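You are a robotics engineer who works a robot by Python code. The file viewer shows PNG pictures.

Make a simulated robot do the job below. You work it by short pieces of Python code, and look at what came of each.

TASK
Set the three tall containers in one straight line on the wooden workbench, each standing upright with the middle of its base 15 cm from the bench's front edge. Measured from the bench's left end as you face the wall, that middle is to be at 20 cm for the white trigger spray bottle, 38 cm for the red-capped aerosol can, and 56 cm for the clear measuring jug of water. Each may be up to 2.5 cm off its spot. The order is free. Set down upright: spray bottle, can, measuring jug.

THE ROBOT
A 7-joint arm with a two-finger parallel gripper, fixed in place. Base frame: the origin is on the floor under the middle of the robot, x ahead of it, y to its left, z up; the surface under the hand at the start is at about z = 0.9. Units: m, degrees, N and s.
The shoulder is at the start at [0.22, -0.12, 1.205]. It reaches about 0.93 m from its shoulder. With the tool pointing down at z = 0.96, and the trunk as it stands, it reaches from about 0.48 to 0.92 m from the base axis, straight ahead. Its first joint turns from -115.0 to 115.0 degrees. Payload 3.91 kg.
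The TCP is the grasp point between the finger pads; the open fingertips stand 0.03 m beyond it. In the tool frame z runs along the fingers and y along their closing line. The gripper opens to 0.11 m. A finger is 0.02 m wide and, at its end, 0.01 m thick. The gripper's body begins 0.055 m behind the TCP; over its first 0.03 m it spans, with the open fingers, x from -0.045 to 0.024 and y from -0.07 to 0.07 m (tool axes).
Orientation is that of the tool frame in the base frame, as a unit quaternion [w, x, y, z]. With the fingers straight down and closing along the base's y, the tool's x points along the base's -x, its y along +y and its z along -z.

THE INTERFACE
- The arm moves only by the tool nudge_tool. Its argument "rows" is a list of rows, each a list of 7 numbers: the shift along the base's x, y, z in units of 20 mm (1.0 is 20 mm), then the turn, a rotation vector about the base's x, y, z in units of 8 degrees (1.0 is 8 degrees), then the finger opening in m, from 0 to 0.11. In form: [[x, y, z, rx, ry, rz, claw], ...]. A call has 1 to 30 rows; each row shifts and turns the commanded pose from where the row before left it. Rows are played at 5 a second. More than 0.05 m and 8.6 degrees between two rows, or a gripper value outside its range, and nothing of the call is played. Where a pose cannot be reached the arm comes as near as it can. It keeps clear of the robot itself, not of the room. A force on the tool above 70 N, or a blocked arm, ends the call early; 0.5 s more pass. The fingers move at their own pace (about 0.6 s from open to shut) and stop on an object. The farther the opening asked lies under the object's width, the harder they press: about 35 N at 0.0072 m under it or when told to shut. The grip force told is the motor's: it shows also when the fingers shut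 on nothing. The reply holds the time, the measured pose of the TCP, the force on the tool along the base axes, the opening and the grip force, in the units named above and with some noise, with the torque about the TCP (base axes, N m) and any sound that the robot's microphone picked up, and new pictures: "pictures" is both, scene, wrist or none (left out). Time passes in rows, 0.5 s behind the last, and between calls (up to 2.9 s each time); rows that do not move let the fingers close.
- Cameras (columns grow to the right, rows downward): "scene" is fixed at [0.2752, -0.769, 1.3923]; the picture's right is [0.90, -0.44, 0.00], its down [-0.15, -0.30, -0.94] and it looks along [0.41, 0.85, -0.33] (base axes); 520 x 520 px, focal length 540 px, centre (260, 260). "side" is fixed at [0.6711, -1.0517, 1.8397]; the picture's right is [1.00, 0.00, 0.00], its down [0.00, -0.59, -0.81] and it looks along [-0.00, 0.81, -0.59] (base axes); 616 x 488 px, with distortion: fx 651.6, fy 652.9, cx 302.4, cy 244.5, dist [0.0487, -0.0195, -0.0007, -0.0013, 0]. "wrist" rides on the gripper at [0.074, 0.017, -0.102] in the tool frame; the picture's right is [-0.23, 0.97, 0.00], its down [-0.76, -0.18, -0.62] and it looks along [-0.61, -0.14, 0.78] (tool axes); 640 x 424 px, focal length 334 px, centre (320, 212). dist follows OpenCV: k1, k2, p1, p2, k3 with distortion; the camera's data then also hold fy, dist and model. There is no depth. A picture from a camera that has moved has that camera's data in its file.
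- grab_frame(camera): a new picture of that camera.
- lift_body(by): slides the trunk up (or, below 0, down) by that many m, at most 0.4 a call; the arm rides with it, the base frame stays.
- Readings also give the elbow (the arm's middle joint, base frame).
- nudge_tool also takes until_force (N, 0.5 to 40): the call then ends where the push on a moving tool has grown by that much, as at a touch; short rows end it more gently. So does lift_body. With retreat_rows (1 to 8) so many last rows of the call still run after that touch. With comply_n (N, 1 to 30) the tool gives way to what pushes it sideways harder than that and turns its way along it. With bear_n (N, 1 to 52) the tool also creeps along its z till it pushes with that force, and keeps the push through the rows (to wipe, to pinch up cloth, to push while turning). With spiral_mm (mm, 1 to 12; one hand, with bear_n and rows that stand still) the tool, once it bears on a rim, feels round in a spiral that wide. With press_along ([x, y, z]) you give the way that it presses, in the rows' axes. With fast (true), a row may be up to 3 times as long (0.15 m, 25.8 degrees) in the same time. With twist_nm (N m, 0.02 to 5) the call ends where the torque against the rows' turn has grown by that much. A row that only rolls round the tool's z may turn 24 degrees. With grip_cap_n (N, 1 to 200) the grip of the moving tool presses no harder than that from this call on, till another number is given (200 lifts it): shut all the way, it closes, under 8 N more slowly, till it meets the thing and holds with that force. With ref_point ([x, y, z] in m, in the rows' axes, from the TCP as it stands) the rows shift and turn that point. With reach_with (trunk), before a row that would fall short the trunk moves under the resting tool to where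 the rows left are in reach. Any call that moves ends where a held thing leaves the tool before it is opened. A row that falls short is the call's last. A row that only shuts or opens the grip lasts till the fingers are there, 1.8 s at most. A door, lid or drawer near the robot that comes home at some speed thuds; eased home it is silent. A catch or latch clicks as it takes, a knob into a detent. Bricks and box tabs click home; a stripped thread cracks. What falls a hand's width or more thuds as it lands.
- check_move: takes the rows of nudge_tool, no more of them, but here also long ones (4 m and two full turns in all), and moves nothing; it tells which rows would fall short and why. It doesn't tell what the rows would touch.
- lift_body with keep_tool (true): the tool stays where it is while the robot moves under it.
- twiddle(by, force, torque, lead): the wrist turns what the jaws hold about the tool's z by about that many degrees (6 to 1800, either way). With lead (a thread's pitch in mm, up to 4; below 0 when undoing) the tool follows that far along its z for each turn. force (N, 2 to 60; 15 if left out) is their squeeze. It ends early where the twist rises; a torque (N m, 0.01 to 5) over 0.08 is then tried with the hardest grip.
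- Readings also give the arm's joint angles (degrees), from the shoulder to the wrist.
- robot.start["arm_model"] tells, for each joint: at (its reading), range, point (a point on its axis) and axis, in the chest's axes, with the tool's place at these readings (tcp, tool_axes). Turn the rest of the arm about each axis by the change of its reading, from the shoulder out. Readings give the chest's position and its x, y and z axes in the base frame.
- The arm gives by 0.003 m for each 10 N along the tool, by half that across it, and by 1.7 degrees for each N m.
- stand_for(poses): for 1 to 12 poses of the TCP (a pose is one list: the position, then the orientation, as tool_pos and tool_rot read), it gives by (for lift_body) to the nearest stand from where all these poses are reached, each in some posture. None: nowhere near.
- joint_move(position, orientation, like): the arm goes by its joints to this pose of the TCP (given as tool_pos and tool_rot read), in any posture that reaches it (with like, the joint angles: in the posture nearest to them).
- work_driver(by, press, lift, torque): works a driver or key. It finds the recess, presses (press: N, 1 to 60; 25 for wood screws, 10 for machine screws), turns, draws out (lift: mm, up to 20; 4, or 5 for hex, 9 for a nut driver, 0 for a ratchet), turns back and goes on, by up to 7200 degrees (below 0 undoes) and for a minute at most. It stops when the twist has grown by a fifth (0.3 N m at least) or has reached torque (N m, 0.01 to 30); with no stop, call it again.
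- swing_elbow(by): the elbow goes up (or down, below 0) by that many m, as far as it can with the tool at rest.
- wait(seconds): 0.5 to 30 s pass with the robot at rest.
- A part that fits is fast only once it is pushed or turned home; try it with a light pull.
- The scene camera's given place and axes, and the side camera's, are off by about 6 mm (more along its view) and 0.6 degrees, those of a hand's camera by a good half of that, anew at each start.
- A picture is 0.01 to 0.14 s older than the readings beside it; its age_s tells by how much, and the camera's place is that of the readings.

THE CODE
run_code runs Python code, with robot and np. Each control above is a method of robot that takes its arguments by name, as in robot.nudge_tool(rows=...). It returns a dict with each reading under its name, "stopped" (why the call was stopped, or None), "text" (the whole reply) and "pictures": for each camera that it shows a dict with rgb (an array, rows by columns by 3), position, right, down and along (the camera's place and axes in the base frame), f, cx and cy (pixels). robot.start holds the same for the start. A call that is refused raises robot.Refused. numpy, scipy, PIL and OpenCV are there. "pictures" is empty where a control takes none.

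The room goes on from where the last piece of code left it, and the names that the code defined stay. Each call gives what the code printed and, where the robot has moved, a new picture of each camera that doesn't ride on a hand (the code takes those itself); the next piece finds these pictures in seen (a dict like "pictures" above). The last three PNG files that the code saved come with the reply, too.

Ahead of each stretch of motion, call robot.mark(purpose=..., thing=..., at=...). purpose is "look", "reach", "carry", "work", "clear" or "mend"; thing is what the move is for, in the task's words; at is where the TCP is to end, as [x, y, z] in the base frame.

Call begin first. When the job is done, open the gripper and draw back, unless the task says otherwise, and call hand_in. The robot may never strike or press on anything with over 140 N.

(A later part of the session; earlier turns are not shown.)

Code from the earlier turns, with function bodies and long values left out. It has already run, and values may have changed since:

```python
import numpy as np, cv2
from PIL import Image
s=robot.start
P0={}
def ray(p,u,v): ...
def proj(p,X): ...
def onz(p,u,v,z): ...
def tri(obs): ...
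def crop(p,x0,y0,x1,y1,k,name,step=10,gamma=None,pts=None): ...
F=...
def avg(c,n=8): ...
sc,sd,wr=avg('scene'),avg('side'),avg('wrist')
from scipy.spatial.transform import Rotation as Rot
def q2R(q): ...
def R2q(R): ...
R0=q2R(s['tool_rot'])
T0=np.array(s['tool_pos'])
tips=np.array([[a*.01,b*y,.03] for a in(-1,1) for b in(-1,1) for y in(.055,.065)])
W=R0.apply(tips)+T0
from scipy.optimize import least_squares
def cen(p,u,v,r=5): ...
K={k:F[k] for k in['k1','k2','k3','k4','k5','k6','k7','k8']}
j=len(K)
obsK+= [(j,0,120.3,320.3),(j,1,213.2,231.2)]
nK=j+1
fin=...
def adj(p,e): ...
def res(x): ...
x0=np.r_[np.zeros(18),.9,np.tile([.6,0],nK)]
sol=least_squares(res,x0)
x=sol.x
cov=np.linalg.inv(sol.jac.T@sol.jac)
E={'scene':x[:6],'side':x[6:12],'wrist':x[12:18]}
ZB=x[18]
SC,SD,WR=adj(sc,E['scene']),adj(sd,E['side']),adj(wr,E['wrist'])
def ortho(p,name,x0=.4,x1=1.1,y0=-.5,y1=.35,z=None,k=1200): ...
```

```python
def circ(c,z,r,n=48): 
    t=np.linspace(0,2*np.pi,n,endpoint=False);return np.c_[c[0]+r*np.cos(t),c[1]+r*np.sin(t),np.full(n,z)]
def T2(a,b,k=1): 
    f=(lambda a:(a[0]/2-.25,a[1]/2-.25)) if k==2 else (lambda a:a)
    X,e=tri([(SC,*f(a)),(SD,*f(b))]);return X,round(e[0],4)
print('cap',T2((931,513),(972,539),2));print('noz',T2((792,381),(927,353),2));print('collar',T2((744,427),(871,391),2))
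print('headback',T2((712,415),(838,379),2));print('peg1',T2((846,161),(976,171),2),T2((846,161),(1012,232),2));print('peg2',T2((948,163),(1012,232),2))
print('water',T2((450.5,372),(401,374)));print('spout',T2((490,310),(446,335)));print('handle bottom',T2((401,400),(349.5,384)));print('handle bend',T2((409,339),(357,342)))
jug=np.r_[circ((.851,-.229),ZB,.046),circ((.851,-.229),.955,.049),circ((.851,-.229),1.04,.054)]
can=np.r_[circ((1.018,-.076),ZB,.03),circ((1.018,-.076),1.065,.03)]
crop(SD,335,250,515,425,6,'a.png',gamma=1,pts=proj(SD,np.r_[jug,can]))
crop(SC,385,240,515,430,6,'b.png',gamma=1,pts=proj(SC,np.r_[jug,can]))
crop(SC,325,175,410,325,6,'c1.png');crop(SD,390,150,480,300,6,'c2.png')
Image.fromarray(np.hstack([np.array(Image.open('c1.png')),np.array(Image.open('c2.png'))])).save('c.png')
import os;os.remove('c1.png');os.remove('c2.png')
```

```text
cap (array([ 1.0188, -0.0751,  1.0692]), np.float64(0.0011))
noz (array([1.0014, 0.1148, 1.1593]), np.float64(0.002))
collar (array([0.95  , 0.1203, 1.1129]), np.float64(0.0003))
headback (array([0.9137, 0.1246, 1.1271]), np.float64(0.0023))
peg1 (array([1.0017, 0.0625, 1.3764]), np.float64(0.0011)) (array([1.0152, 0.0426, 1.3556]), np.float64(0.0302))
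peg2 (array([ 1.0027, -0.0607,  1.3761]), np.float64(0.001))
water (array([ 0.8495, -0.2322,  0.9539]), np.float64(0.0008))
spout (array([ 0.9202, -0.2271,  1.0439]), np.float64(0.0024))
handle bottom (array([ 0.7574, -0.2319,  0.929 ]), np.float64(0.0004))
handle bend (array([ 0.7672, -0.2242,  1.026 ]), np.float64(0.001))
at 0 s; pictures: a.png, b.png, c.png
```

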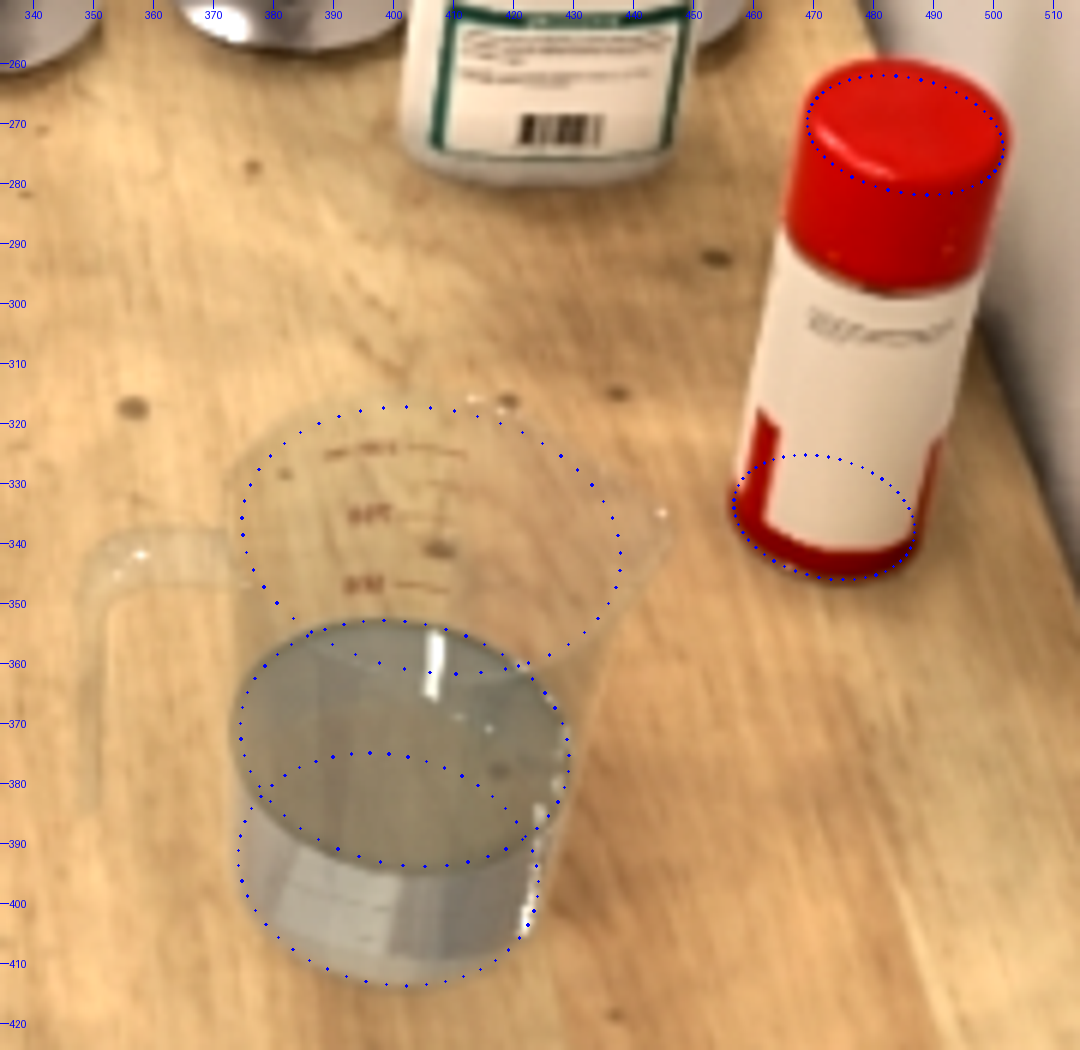

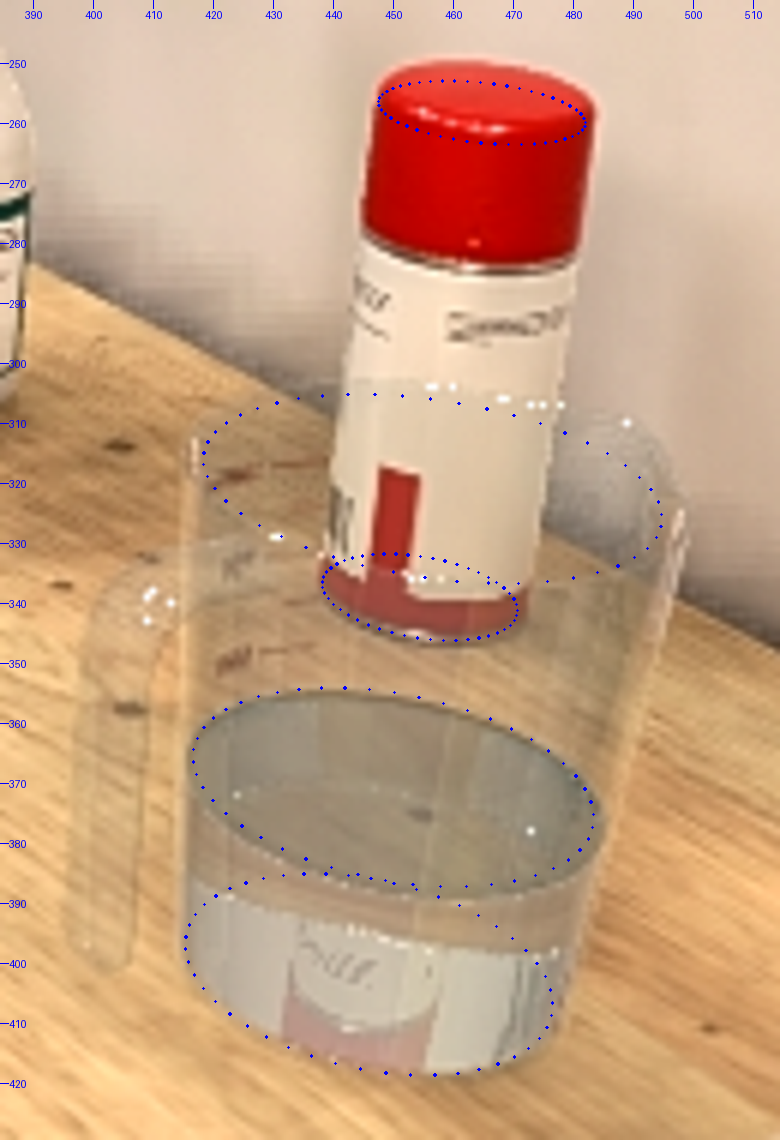

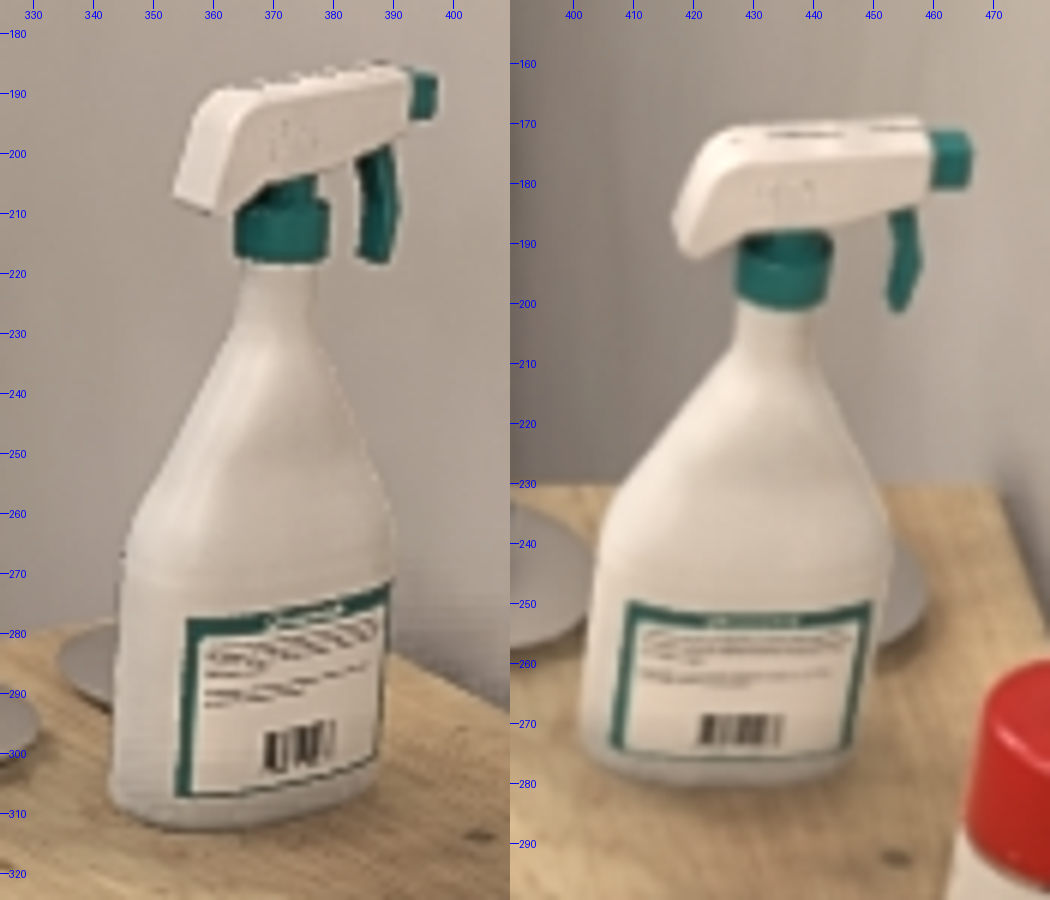

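```python
print('label TL',T2((355.5,277.5),(408.8,249.8)),'TR',T2((389.5,271),(449.8,249.8)),'BL',T2((353.7,307),(406.2,274)),'BR',T2((387.5,300),(446,274)),'bar',T2((374.3,298.8),(428,271.2)))
print('platform',T2((152,706),(188,612),2),T2((113,599),(228,490),2),T2((156,780),(192,645),2))
def ori(th,yaw=0): return Rot.from_euler('z',yaw,degrees=True)*Rot.from_euler('y',180-th,degrees=True)
print(ori(60).as_matrix())
def pose(g,th,yaw=0,back=0):
    R=ori(th,yaw);return list(map(float,np.array(g)-back*R.apply([0,0,1])))+R2q(R)
for th in (50,60,70):
  for yaw in (-40,-20,0,20,40):
    out=[]
    for g in ((.599,.097,.99),(.599,-.083,1.0)):
        for b in (.015,.08):
            r=robot.stand_for(poses=[pose(g,th,yaw,b)]);out.append(r.get('by',r['text']))
    print(th,yaw,out)
print(r)
```

```text
label TL (array([0.905 , 0.1021, 0.9839]), np.float64(0.0001)) TR (array([0.9949, 0.1038, 0.9829]), np.float64(0.0004)) BL (array([0.9058, 0.1032, 0.9155]), np.float64(0.0005)) BR (array([0.9956, 0.1038, 0.9146]), np.float64(0.0002)) bar (array([0.9522, 0.0952, 0.9293]), np.float64(0.0001))
platform (array([ 0.3162, -0.2066,  1.1004]), np.float64(0.0032)) (array([ 0.3117, -0.0362,  1.1005]), np.float64(0.0008)) (array([ 0.3117, -0.2019,  1.0546]), np.float64(0.0001))
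[[-0.5    0.     0.866]
 [ 0.     1.     0.   ]
 [-0.866  0.    -0.5  ]]
50 -40 [0.0, 0.0, 0.0, -0.1]
50 -20 [0.0, 0.0, 0.1, 0.2]
50 0 [0.0, 0.1, 0.2, -0.3]
50 20 [0.0, -0.2, 0.2, 0.2]
50 40 [0.0, -0.2, 0.1, -0.2]
60 -40 [0.0, 0.0, 0.0, 0.1]
60 -20 [0.0, 0.0, 0.1, 0.2]
60 0 [0.0, 0.1, 0.2, 0.2]
60 20 [0.1, 0.2, 0.1, 0.2]
60 40 [0.1, 0.2, 0.1, 0.2]
70 -40 [0.0, 0.0, 0.0, 0.0]
70 -20 [0.0, 0.0, 0.1, 0.2]
70 0 [0.0, 0.1, 0.1, 0.2]
70 20 [0.1, 0.1, 0.1, 0.2]
70 40 [0.1, 0.1, 0.1, 0.1]
{'stopped': None, 'text': 'by: 0.1', 'by': 0.1, 'pictures': {}}
at 0 s; pictures: scene, side
```

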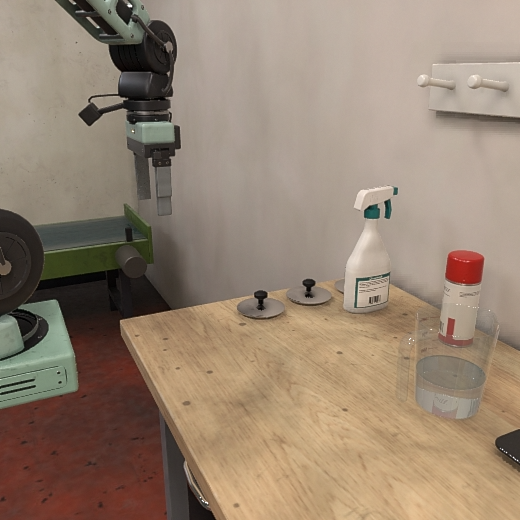

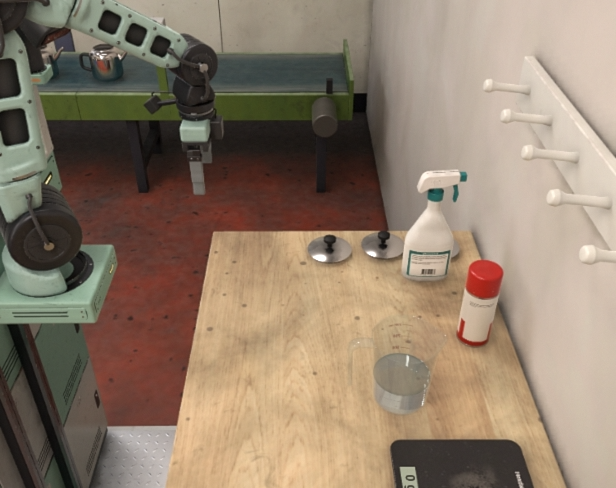

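```python
from scipy.spatial.transform import Slerp
from scipy.interpolate import BSpline
last=robot.start
def curve(pts,m=400):
    pts=np.array(pts,float);k=min(2,len(pts)-1);n=len(pts)
    t=np.r_[np.zeros(k),np.linspace(0,1,n-k+1),np.ones(k)]
    C=BSpline(t,pts,k)(np.linspace(0,1,m));L=np.r_[0,np.cumsum(np.linalg.norm(np.diff(C,axis=0),axis=1))]
    return C,L
def prof(n,a=.3,b=.3):
    t=(np.arange(n)+.5)/n;v=np.ones(n)
    if a: v*=np.sin(np.clip(t/a,0,1)*np.pi/2)**1.5
    if b: v*=np.sin(np.clip((1-t)/b,0,1)*np.pi/2)**1.5
    return np.r_[0,np.cumsum(v)/v.sum()].clip(0,1)
def plan(pts,n,g,rot=None,p0=None,Rs=None,a=.3,b=.3):
    # pts: control points after the present position; rot: function of the path share; g: opening or function
    p0=np.array(last['tool_pos']) if p0 is None else np.array(p0)
    C,L=curve([p0]+list(pts));u=prof(n,a,b)
    P=np.stack([np.interp(u*L[-1],L,C[:,i]) for i in range(3)],1)
    rows=[]
    for i in range(n):
        rv=np.zeros(3) if rot is None else (rot(u[i+1])*rot(u[i]).inv()).as_rotvec(degrees=True)
        rows.append([float(v) for v in (*((P[i+1]-P[i])/.02),*(rv/8),g(u[i+1]) if callable(g) else g)])
    A=np.array(rows);print('max step',np.linalg.norm(A[:,:3],axis=1).max()*.02,'max turn',np.linalg.norm(A[:,3:6],axis=1).max()*8)
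    return rows
def go(rows,**k):
    global last
    last=robot.nudge_tool(rows=rows,**k);print(last['text']);return last
def save(p,name,k=2,pts=None):
    crop(p,0,0,p['rgb'].shape[1],p['rgb'].shape[0],k,name,step=40,pts=pts)
def cam(c,n=4): return adj(avg(c,n),E[c])
TG={'bottle':np.array([.599,.097]),'can':np.array([.599,-.083]),'jug':np.array([.599,-.263])}
H=np.array([.760,-.230,1.000])
rows=plan([(H[0],H[1],1.19),(H[0],H[1],1.085)],15,lambda u:.11 if u<.3 else .06)
chk=rows+[[0,0,-4.25,0,0,0,.06],[0,0,1.5,0,0,0,0],[-12.57,-1.65,0,0,0,0,0],[0,0,-1.5,0,0,0,0],[0,0,6,0,0,0,.06]]
c=robot.check_move(rows=chk);print(c['text'])
```

```text
max step 0.041002836482143874 max turn 0.0
every row is in reach
at 0 s; pictures: scene, side
```

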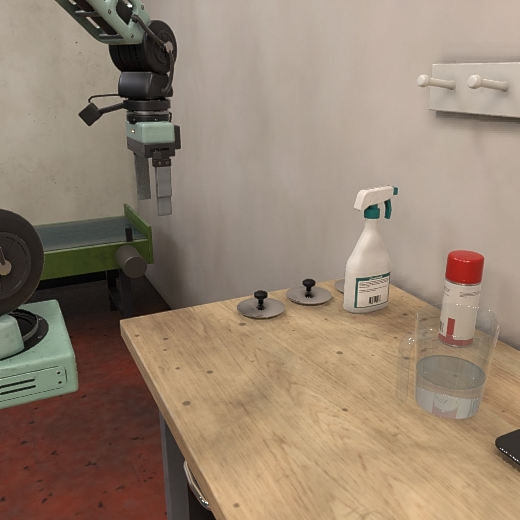

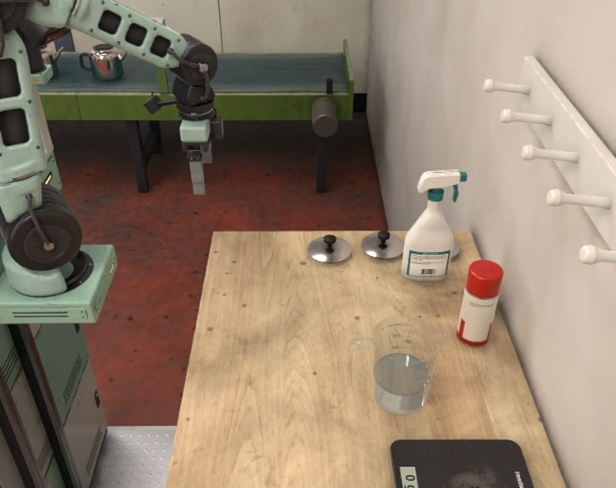

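```python
robot.mark(purpose='reach',thing='clear measuring jug of water',at=H.tolist())
go(rows)
W1=cam('wrist')
J=(.8505,-.230)
hb=np.array([[.757,-.230+s_*.01,z] for s_ in(-1,1) for z in np.arange(.93,1.02,.01)])
save(W1,'a.png',pts=proj(W1,np.r_[circ(J,ZB,.047),circ(J,.954,.05),circ(J,1.041,.058),hb]))
crop(W1,220,90,440,290,5,'b.png',gamma=1)
```

```text
clock: 4.1
tool_pos: [0.7611, -0.2279, 1.086]
tool_rot: [-0.001, -0.001, 1.0, 0.001]
contact_force: [1.0, 0.7, -0.2]
torque: [-0.04, 0.0, 0.01]
finger_gap: 0.0604
grip_force: 0.0
joint angles: [4.3, 38.8, -10.3, 91.7, 8.6, 50.4, -17.9]
elbow: [0.4865, -0.15, 1.4803]
joints allow a turn about the tool's z of: [230.0, -200.0]
trunk travel left (down, up): [-0.78, 0.21]
chest position: [0.2219, -0.0005, 1.2055]
chest axes: [[1.0, 0.0, -0.0011], [0.0, 1.0, 0.0006], [0.0011, -0.0006, 1.0]]
at 4 s; pictures: scene, side, a.png, b.png
```

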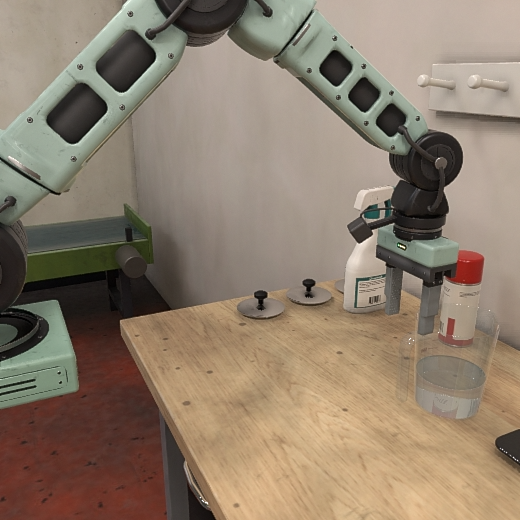

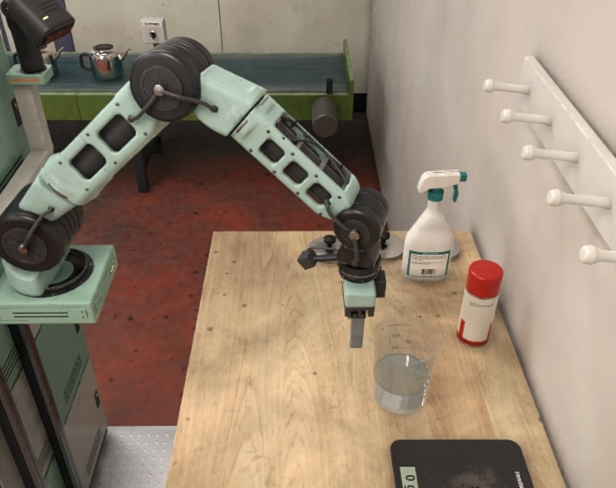

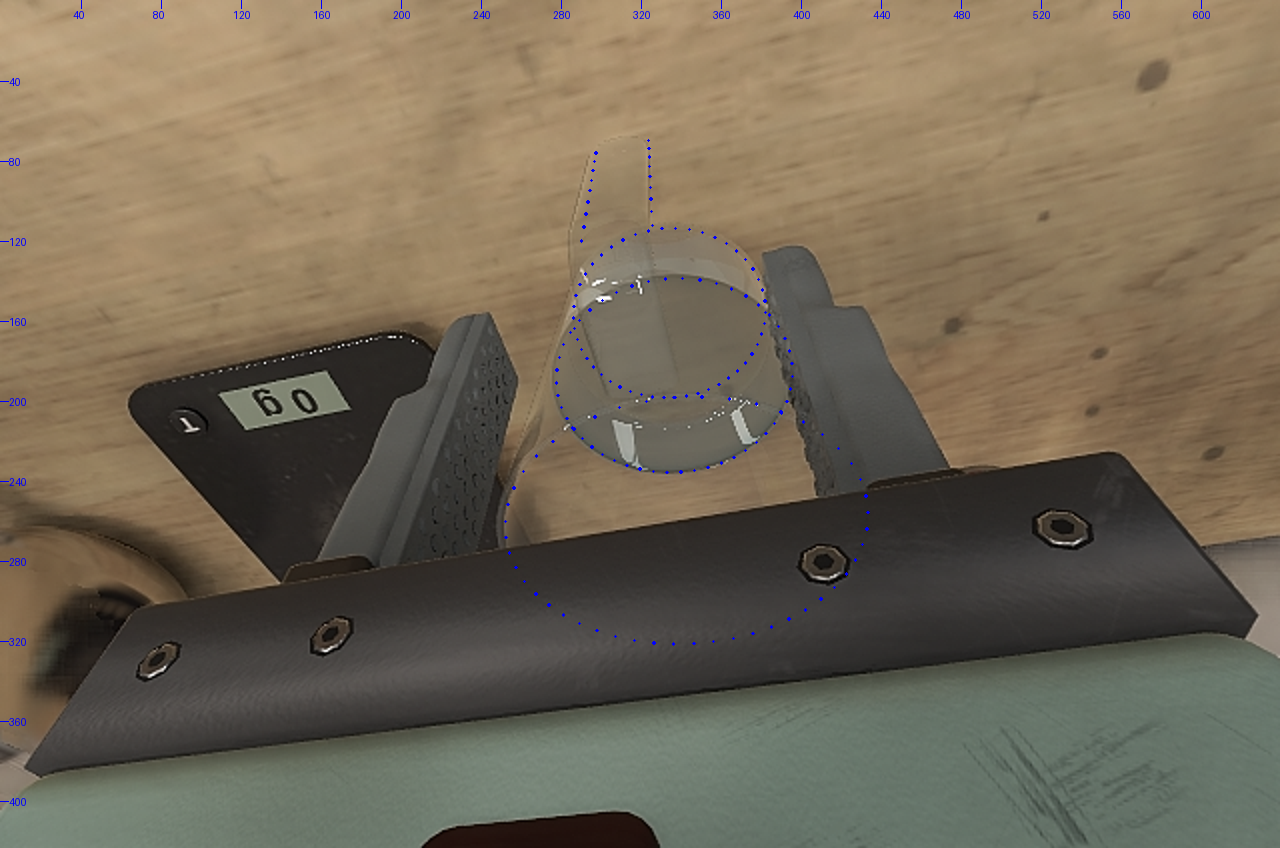

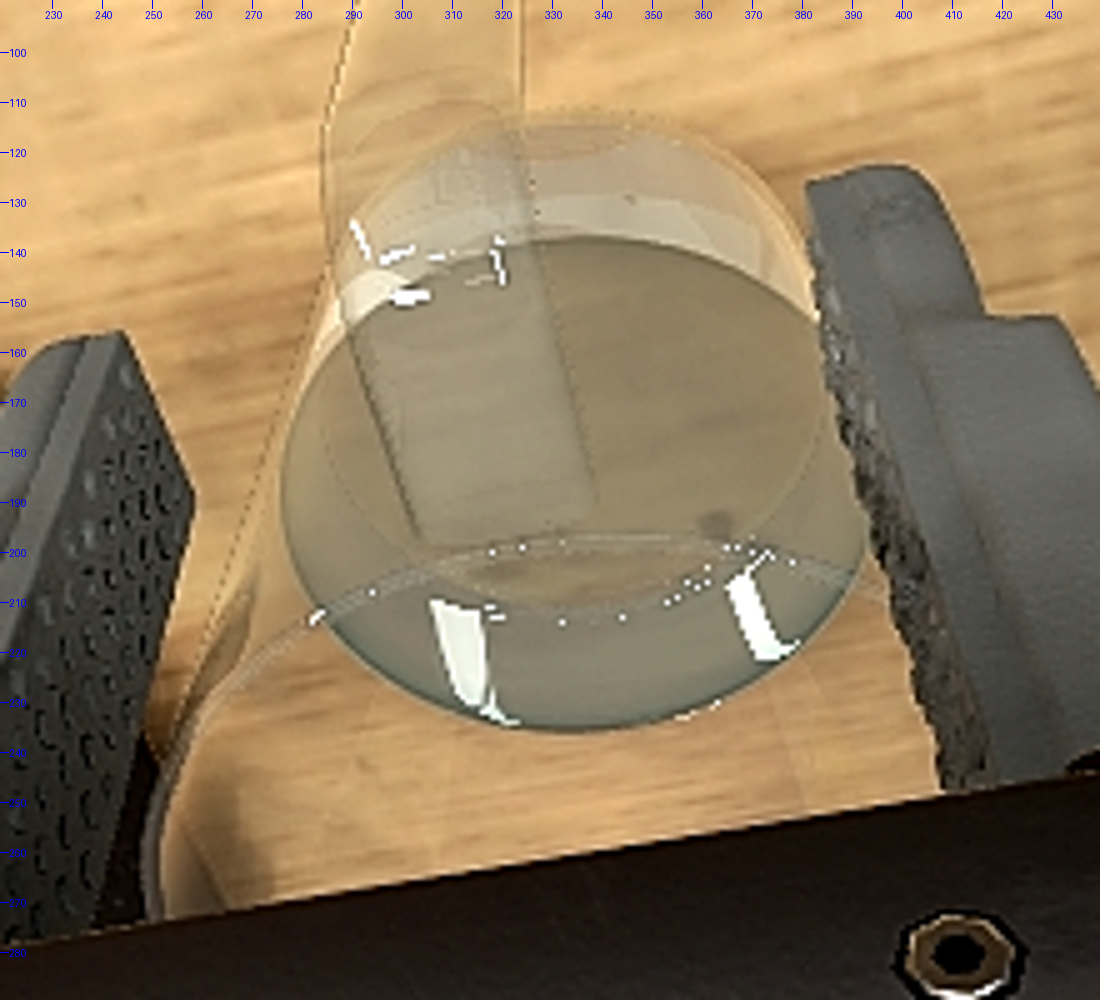

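```python
H=np.array([.7595,-.2315,1.000])
robot.mark(purpose='reach',thing='clear measuring jug of water',at=H.tolist())
rows=plan([H],6,lambda u:.06 if u<.5 else .04)+[[0,0,0,0,0,0,0.0]]
go(rows)
W2=cam('wrist');save(W2,'a.png')
crop(cam('side'),320,270,470,430,6,'b.png',gamma=1);crop(cam('scene'),360,260,520,430,6,'c.png',gamma=1)
```

```text
max step 0.019354225203142717 max turn 0.0
clock: 6.4
tool_pos: [0.7571, -0.234, 0.9993]
tool_rot: [-0.001, -0.001, 1.0, 0.0]
contact_force: [1.0, 0.2, -0.5]
torque: [0.04, 0.14, 0.04]
finger_gap: 0.0215
grip_force: 35.4
joint angles: [5.9, 46.5, -8.7, 94.1, 9.8, 40.2, -19.5]
elbow: [0.5207, -0.156, 1.4424]
joints allow a turn about the tool's z of: [230.0, -200.0]
trunk travel left (down, up): [-0.78, 0.21]
chest position: [0.2215, -0.0007, 1.2044]
chest axes: [[1.0, 0.0, -0.0011], [0.0, 1.0, 0.0006], [0.0011, -0.0006, 1.0]]
at 6 s; pictures: scene, side, a.png, b.png, c.png
```

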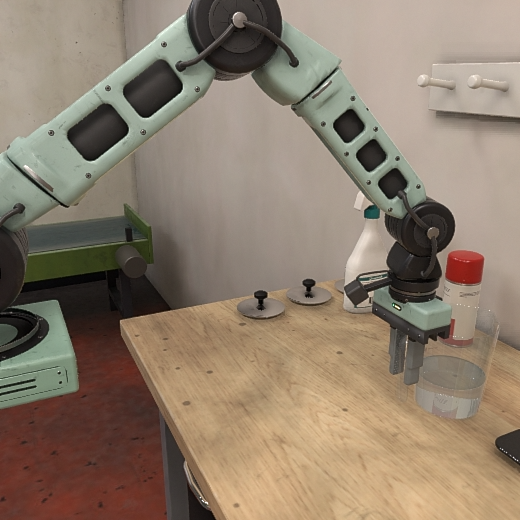

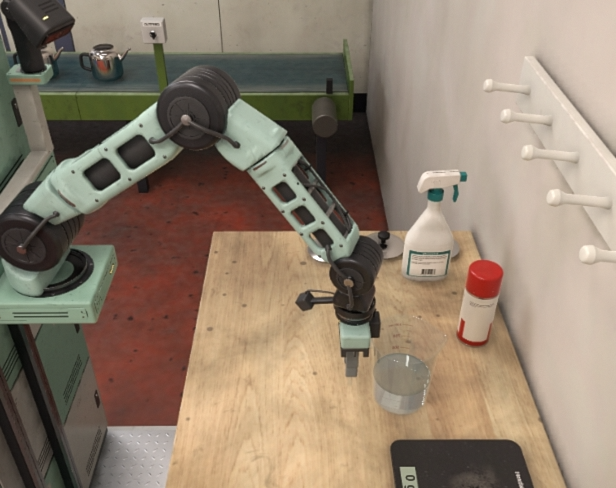

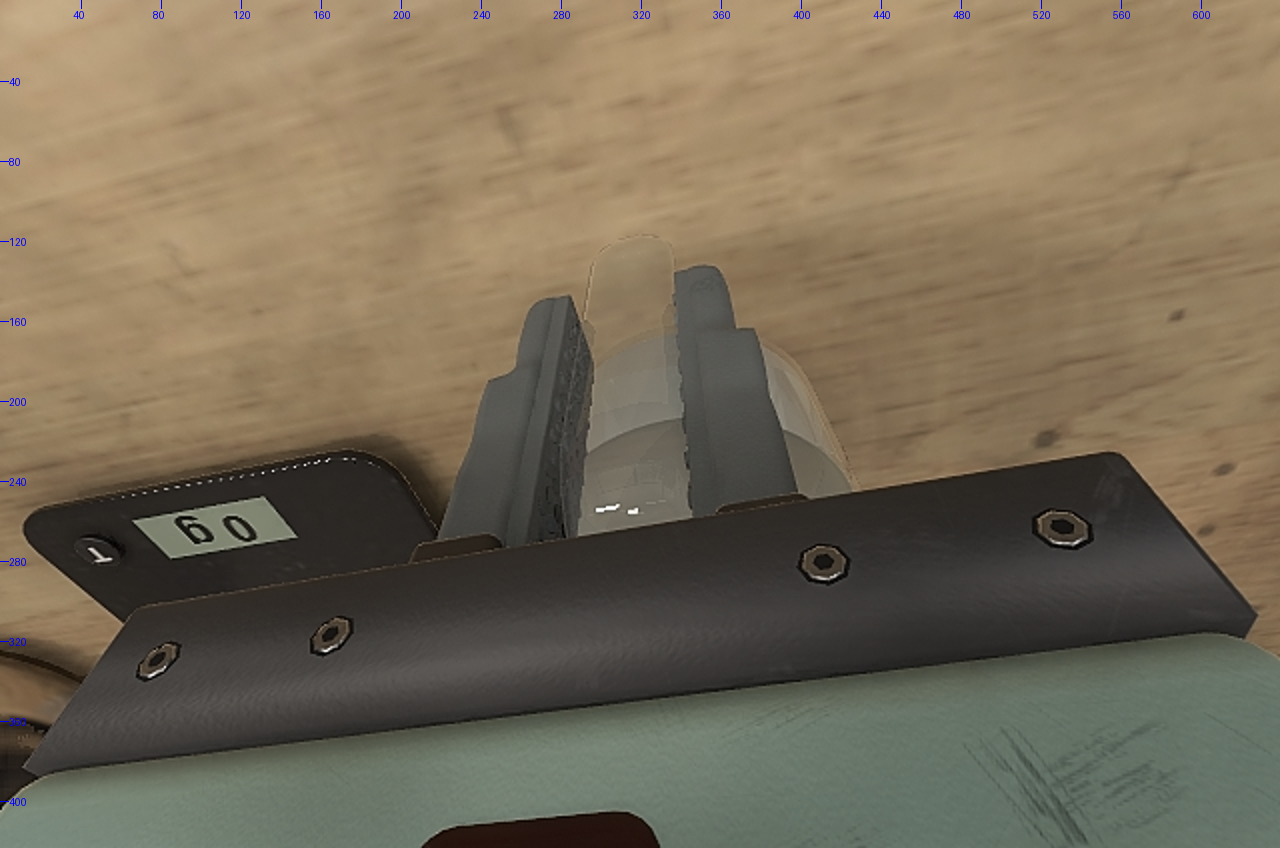

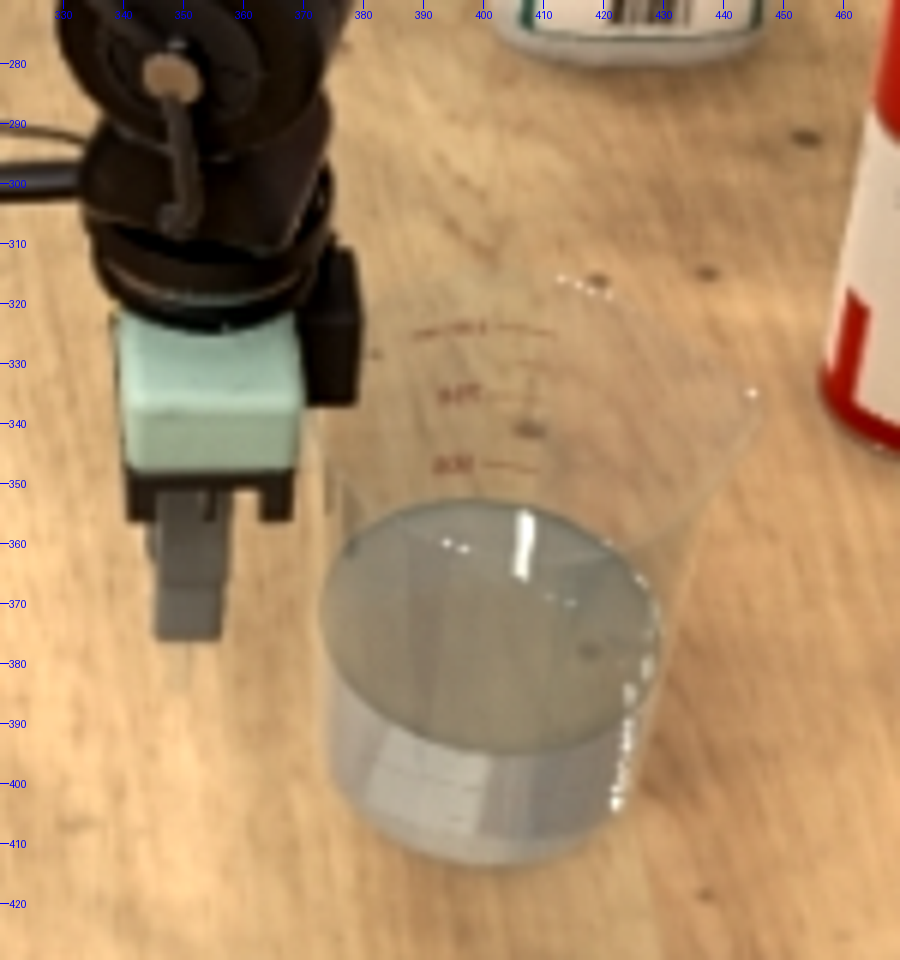

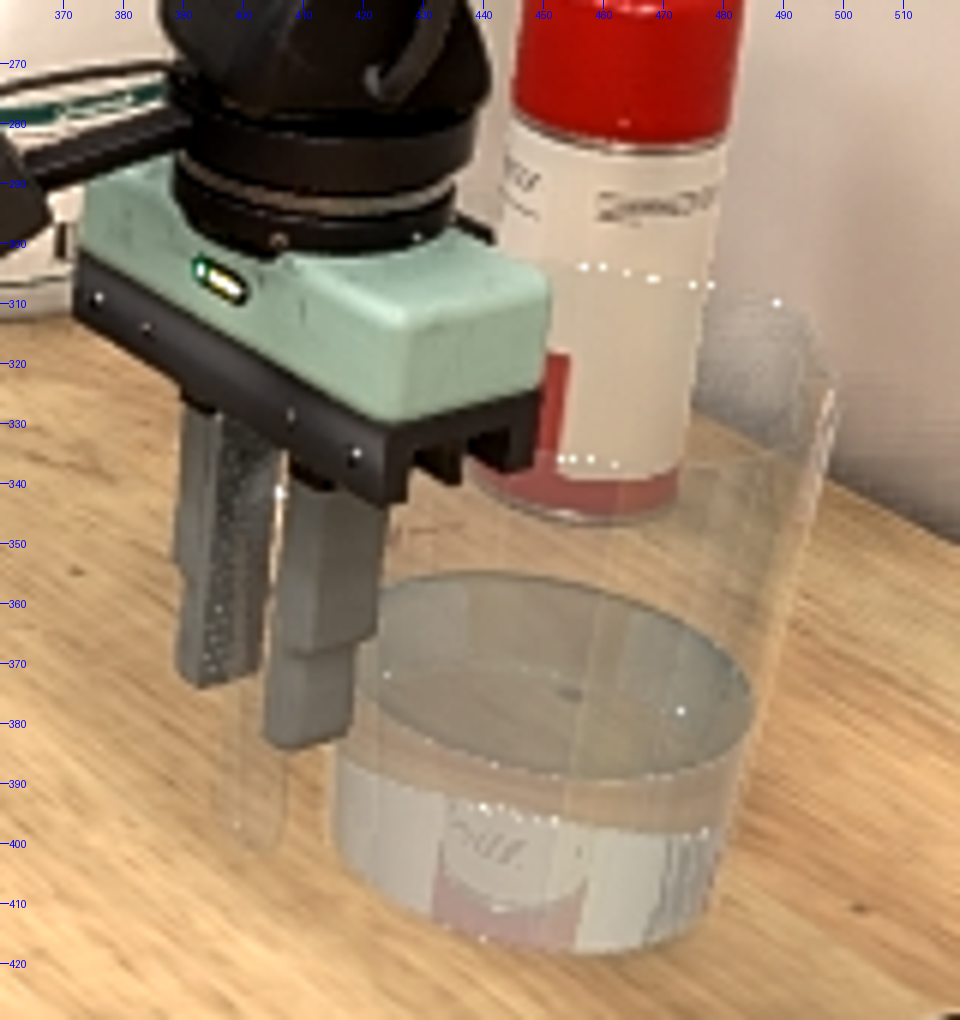

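```python
Gj=np.array(last['tool_pos']);Pj=Gj+np.r_[TG['jug']-np.array(J),0];print(Pj)
robot.mark(purpose='carry',thing='clear measuring jug of water',at=Pj.tolist())
go(plan([Gj+(0,0,.02),Gj+(-.008,-.001,.032)],6,0.0))
W3=cam('wrist');save(W3,'a.png')
d=np.array(last['tool_pos'])-Gj
jm=np.r_[circ(J,ZB,.047),circ(J,.954,.05),circ(J,1.041,.058)]
p=cam('side');crop(p,320,270,470,430,6,'b.png',gamma=1,pts=proj(p,jm+d));p=cam('scene');crop(p,360,260,520,430,6,'c.png',gamma=1,pts=proj(p,jm+d))
```

```text
[ 0.5056 -0.267   0.9993]
max step 0.007523641393337878 max turn 0.0
clock: 8.7
tool_pos: [0.7503, -0.2352, 1.032]
tool_rot: [-0.001, -0.001, 1.0, 0.0]
contact_force: [-0.1, 0.8, -5.2]
torque: [0.01, 0.48, -0.03]
finger_gap: 0.0215
grip_force: 34.6
joint angles: [5.7, 42.4, -9.2, 95.5, 9.0, 42.8, -19.3]
elbow: [0.5019, -0.1544, 1.4612]
joints allow a turn about the tool's z of: [230.0, -200.0]
trunk travel left (down, up): [-0.78, 0.21]
chest position: [0.2217, -0.0009, 1.2044]
chest axes: [[1.0, 0.0, -0.0013], [0.0, 1.0, 0.0007], [0.0013, -0.0007, 1.0]]
at 9 s; pictures: scene, side, a.png, b.png, c.png
```

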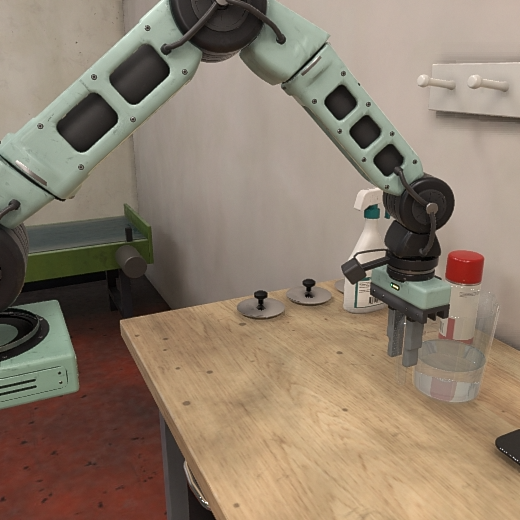

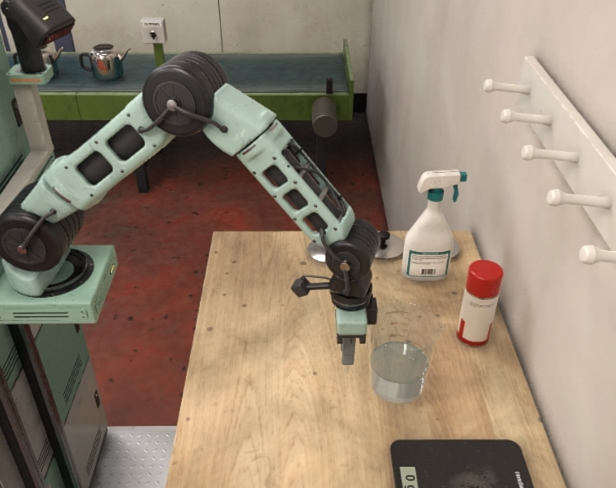

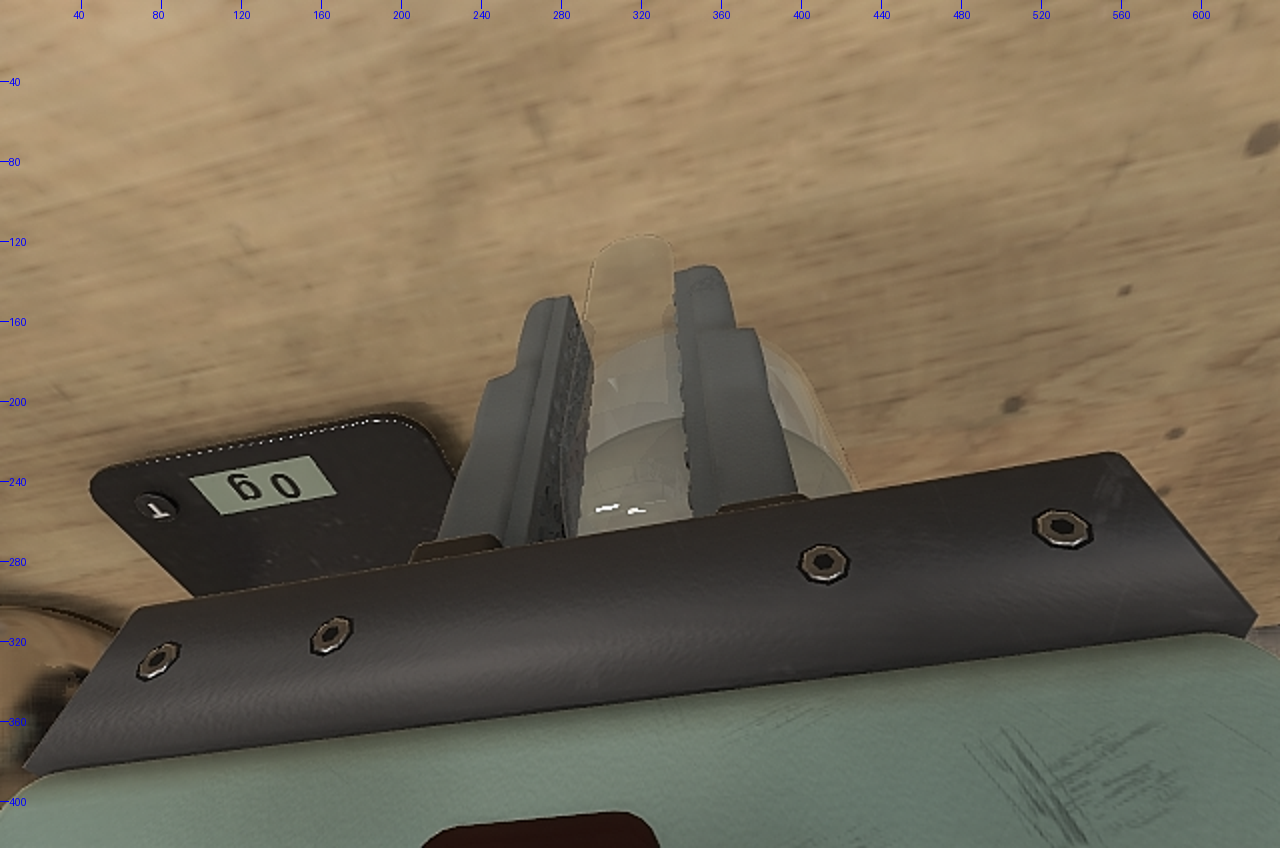

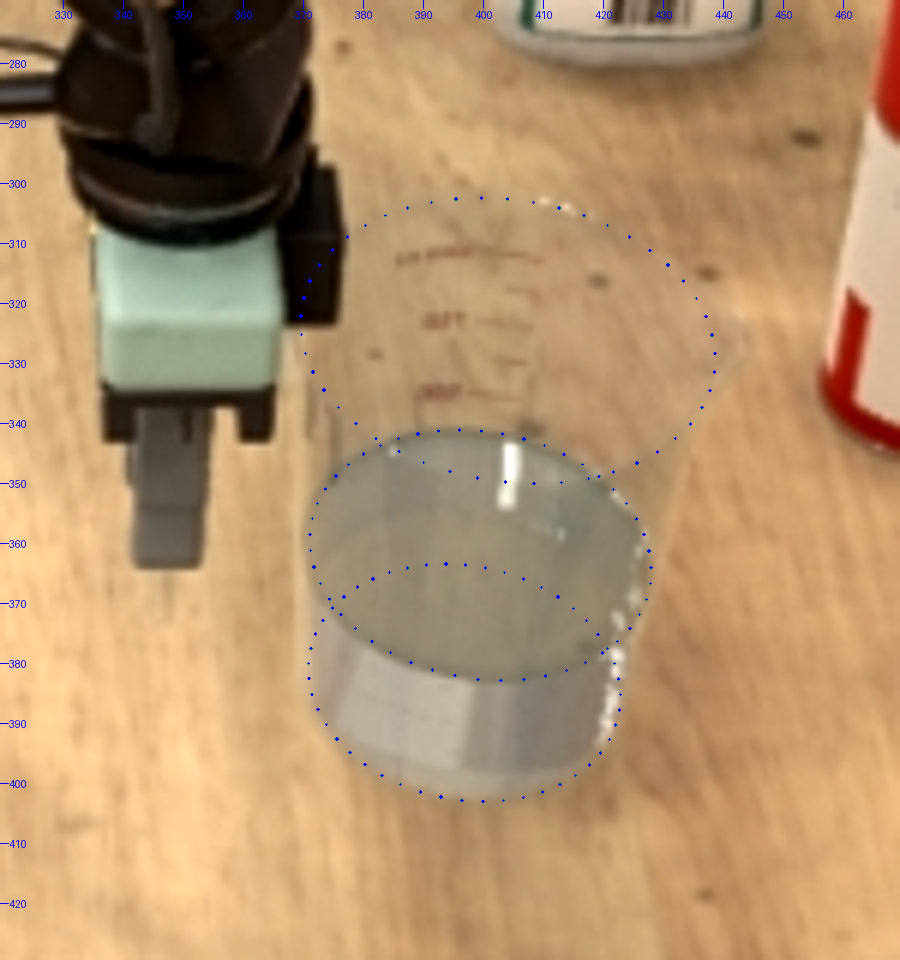

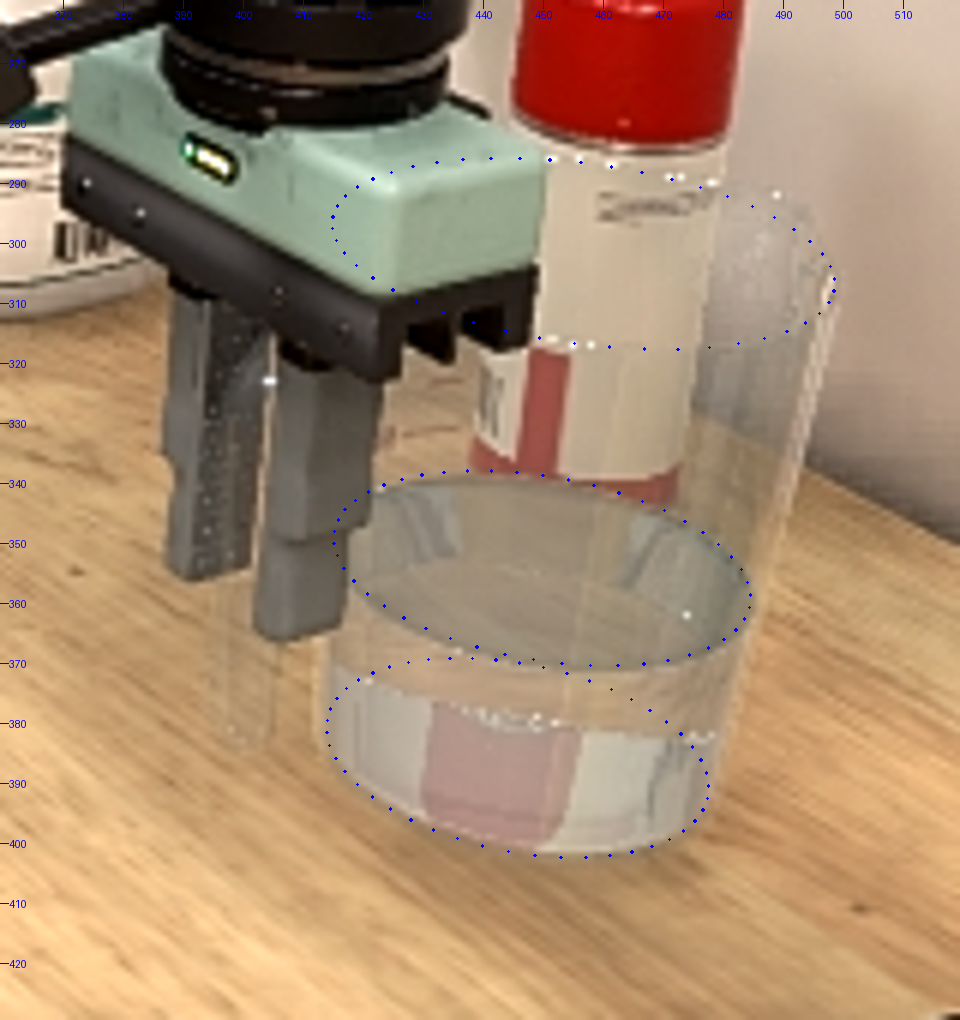

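```python
p0=np.array(last['tool_pos'])
go(plan([p0+(-.05,-.006,.012),Pj+(.005,0,.042),Pj+(0,0,.008)],18,0.0,a=.4,b=.4))
e=Pj-np.array(last['tool_pos'])
rows=[[e[0]/.04,e[1]/.04,(e[2]+.003)/.04,0,0,0,0.0]]*2+[[0,0,-.06,0,0,0,0.0]]*6
go(rows,until_force=4)
d=np.r_[TG['jug']-np.array(J),0]
p=cam('side');crop(p,170,290,330,450,6,'b.png',gamma=1,pts=proj(p,jm+d));p=cam('scene');crop(p,190,300,400,510,5,'c.png',gamma=1,pts=proj(p,jm+d))
```

```text
max step 0.022436389101954352 max turn 0.0
clock: 12.5
tool_pos: [0.5068, -0.2659, 1.0087]
tool_rot: [-0.001, -0.001, 1.0, 0.0]
contact_force: [0.0, 0.1, -5.2]
torque: [0.04, 0.47, 0.01]
finger_gap: 0.0215
grip_force: 35.1
joint angles: [21.9, 25.7, -5.8, 140.1, 10.0, 14.6, -36.9]
elbow: [0.405, -0.1974, 1.5354]
joints allow a turn about the tool's z of: [270.0, -210.0]
trunk travel left (down, up): [-0.78, 0.21]
chest position: [0.2213, -0.0009, 1.2045]
chest axes: [[1.0, 0.0, -0.001], [0.0, 1.0, 0.0008], [0.001, -0.0008, 1.0]]
clock: 14.2
tool_pos: [0.5029, -0.2687, 0.9999]
tool_rot: [0.0, -0.001, 1.0, 0.0]
contact_force: [-0.9, -0.6, -5.8]
torque: [-0.02, 0.53, 0.01]
finger_gap: 0.0215
grip_force: 34.9
joint angles: [23.2, 27.1, -5.0, 140.3, 10.2, 12.9, -37.7]
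elbow: [0.4083, -0.2059, 1.5311]
joints allow a turn about the tool's z of: [270.0, -210.0]
trunk travel left (down, up): [-0.78, 0.21]
chest position: [0.2213, -0.0009, 1.2044]
chest axes: [[1.0, 0.0, -0.001], [0.0, 1.0, 0.0008], [0.001, -0.0008, 1.0]]
stopped in row 6: the force on the tool changed by as much as was asked; the commanded pose now lies on the row's line, as far along as the tool got
at 14 s; pictures: scene, side, b.png, c.png
```

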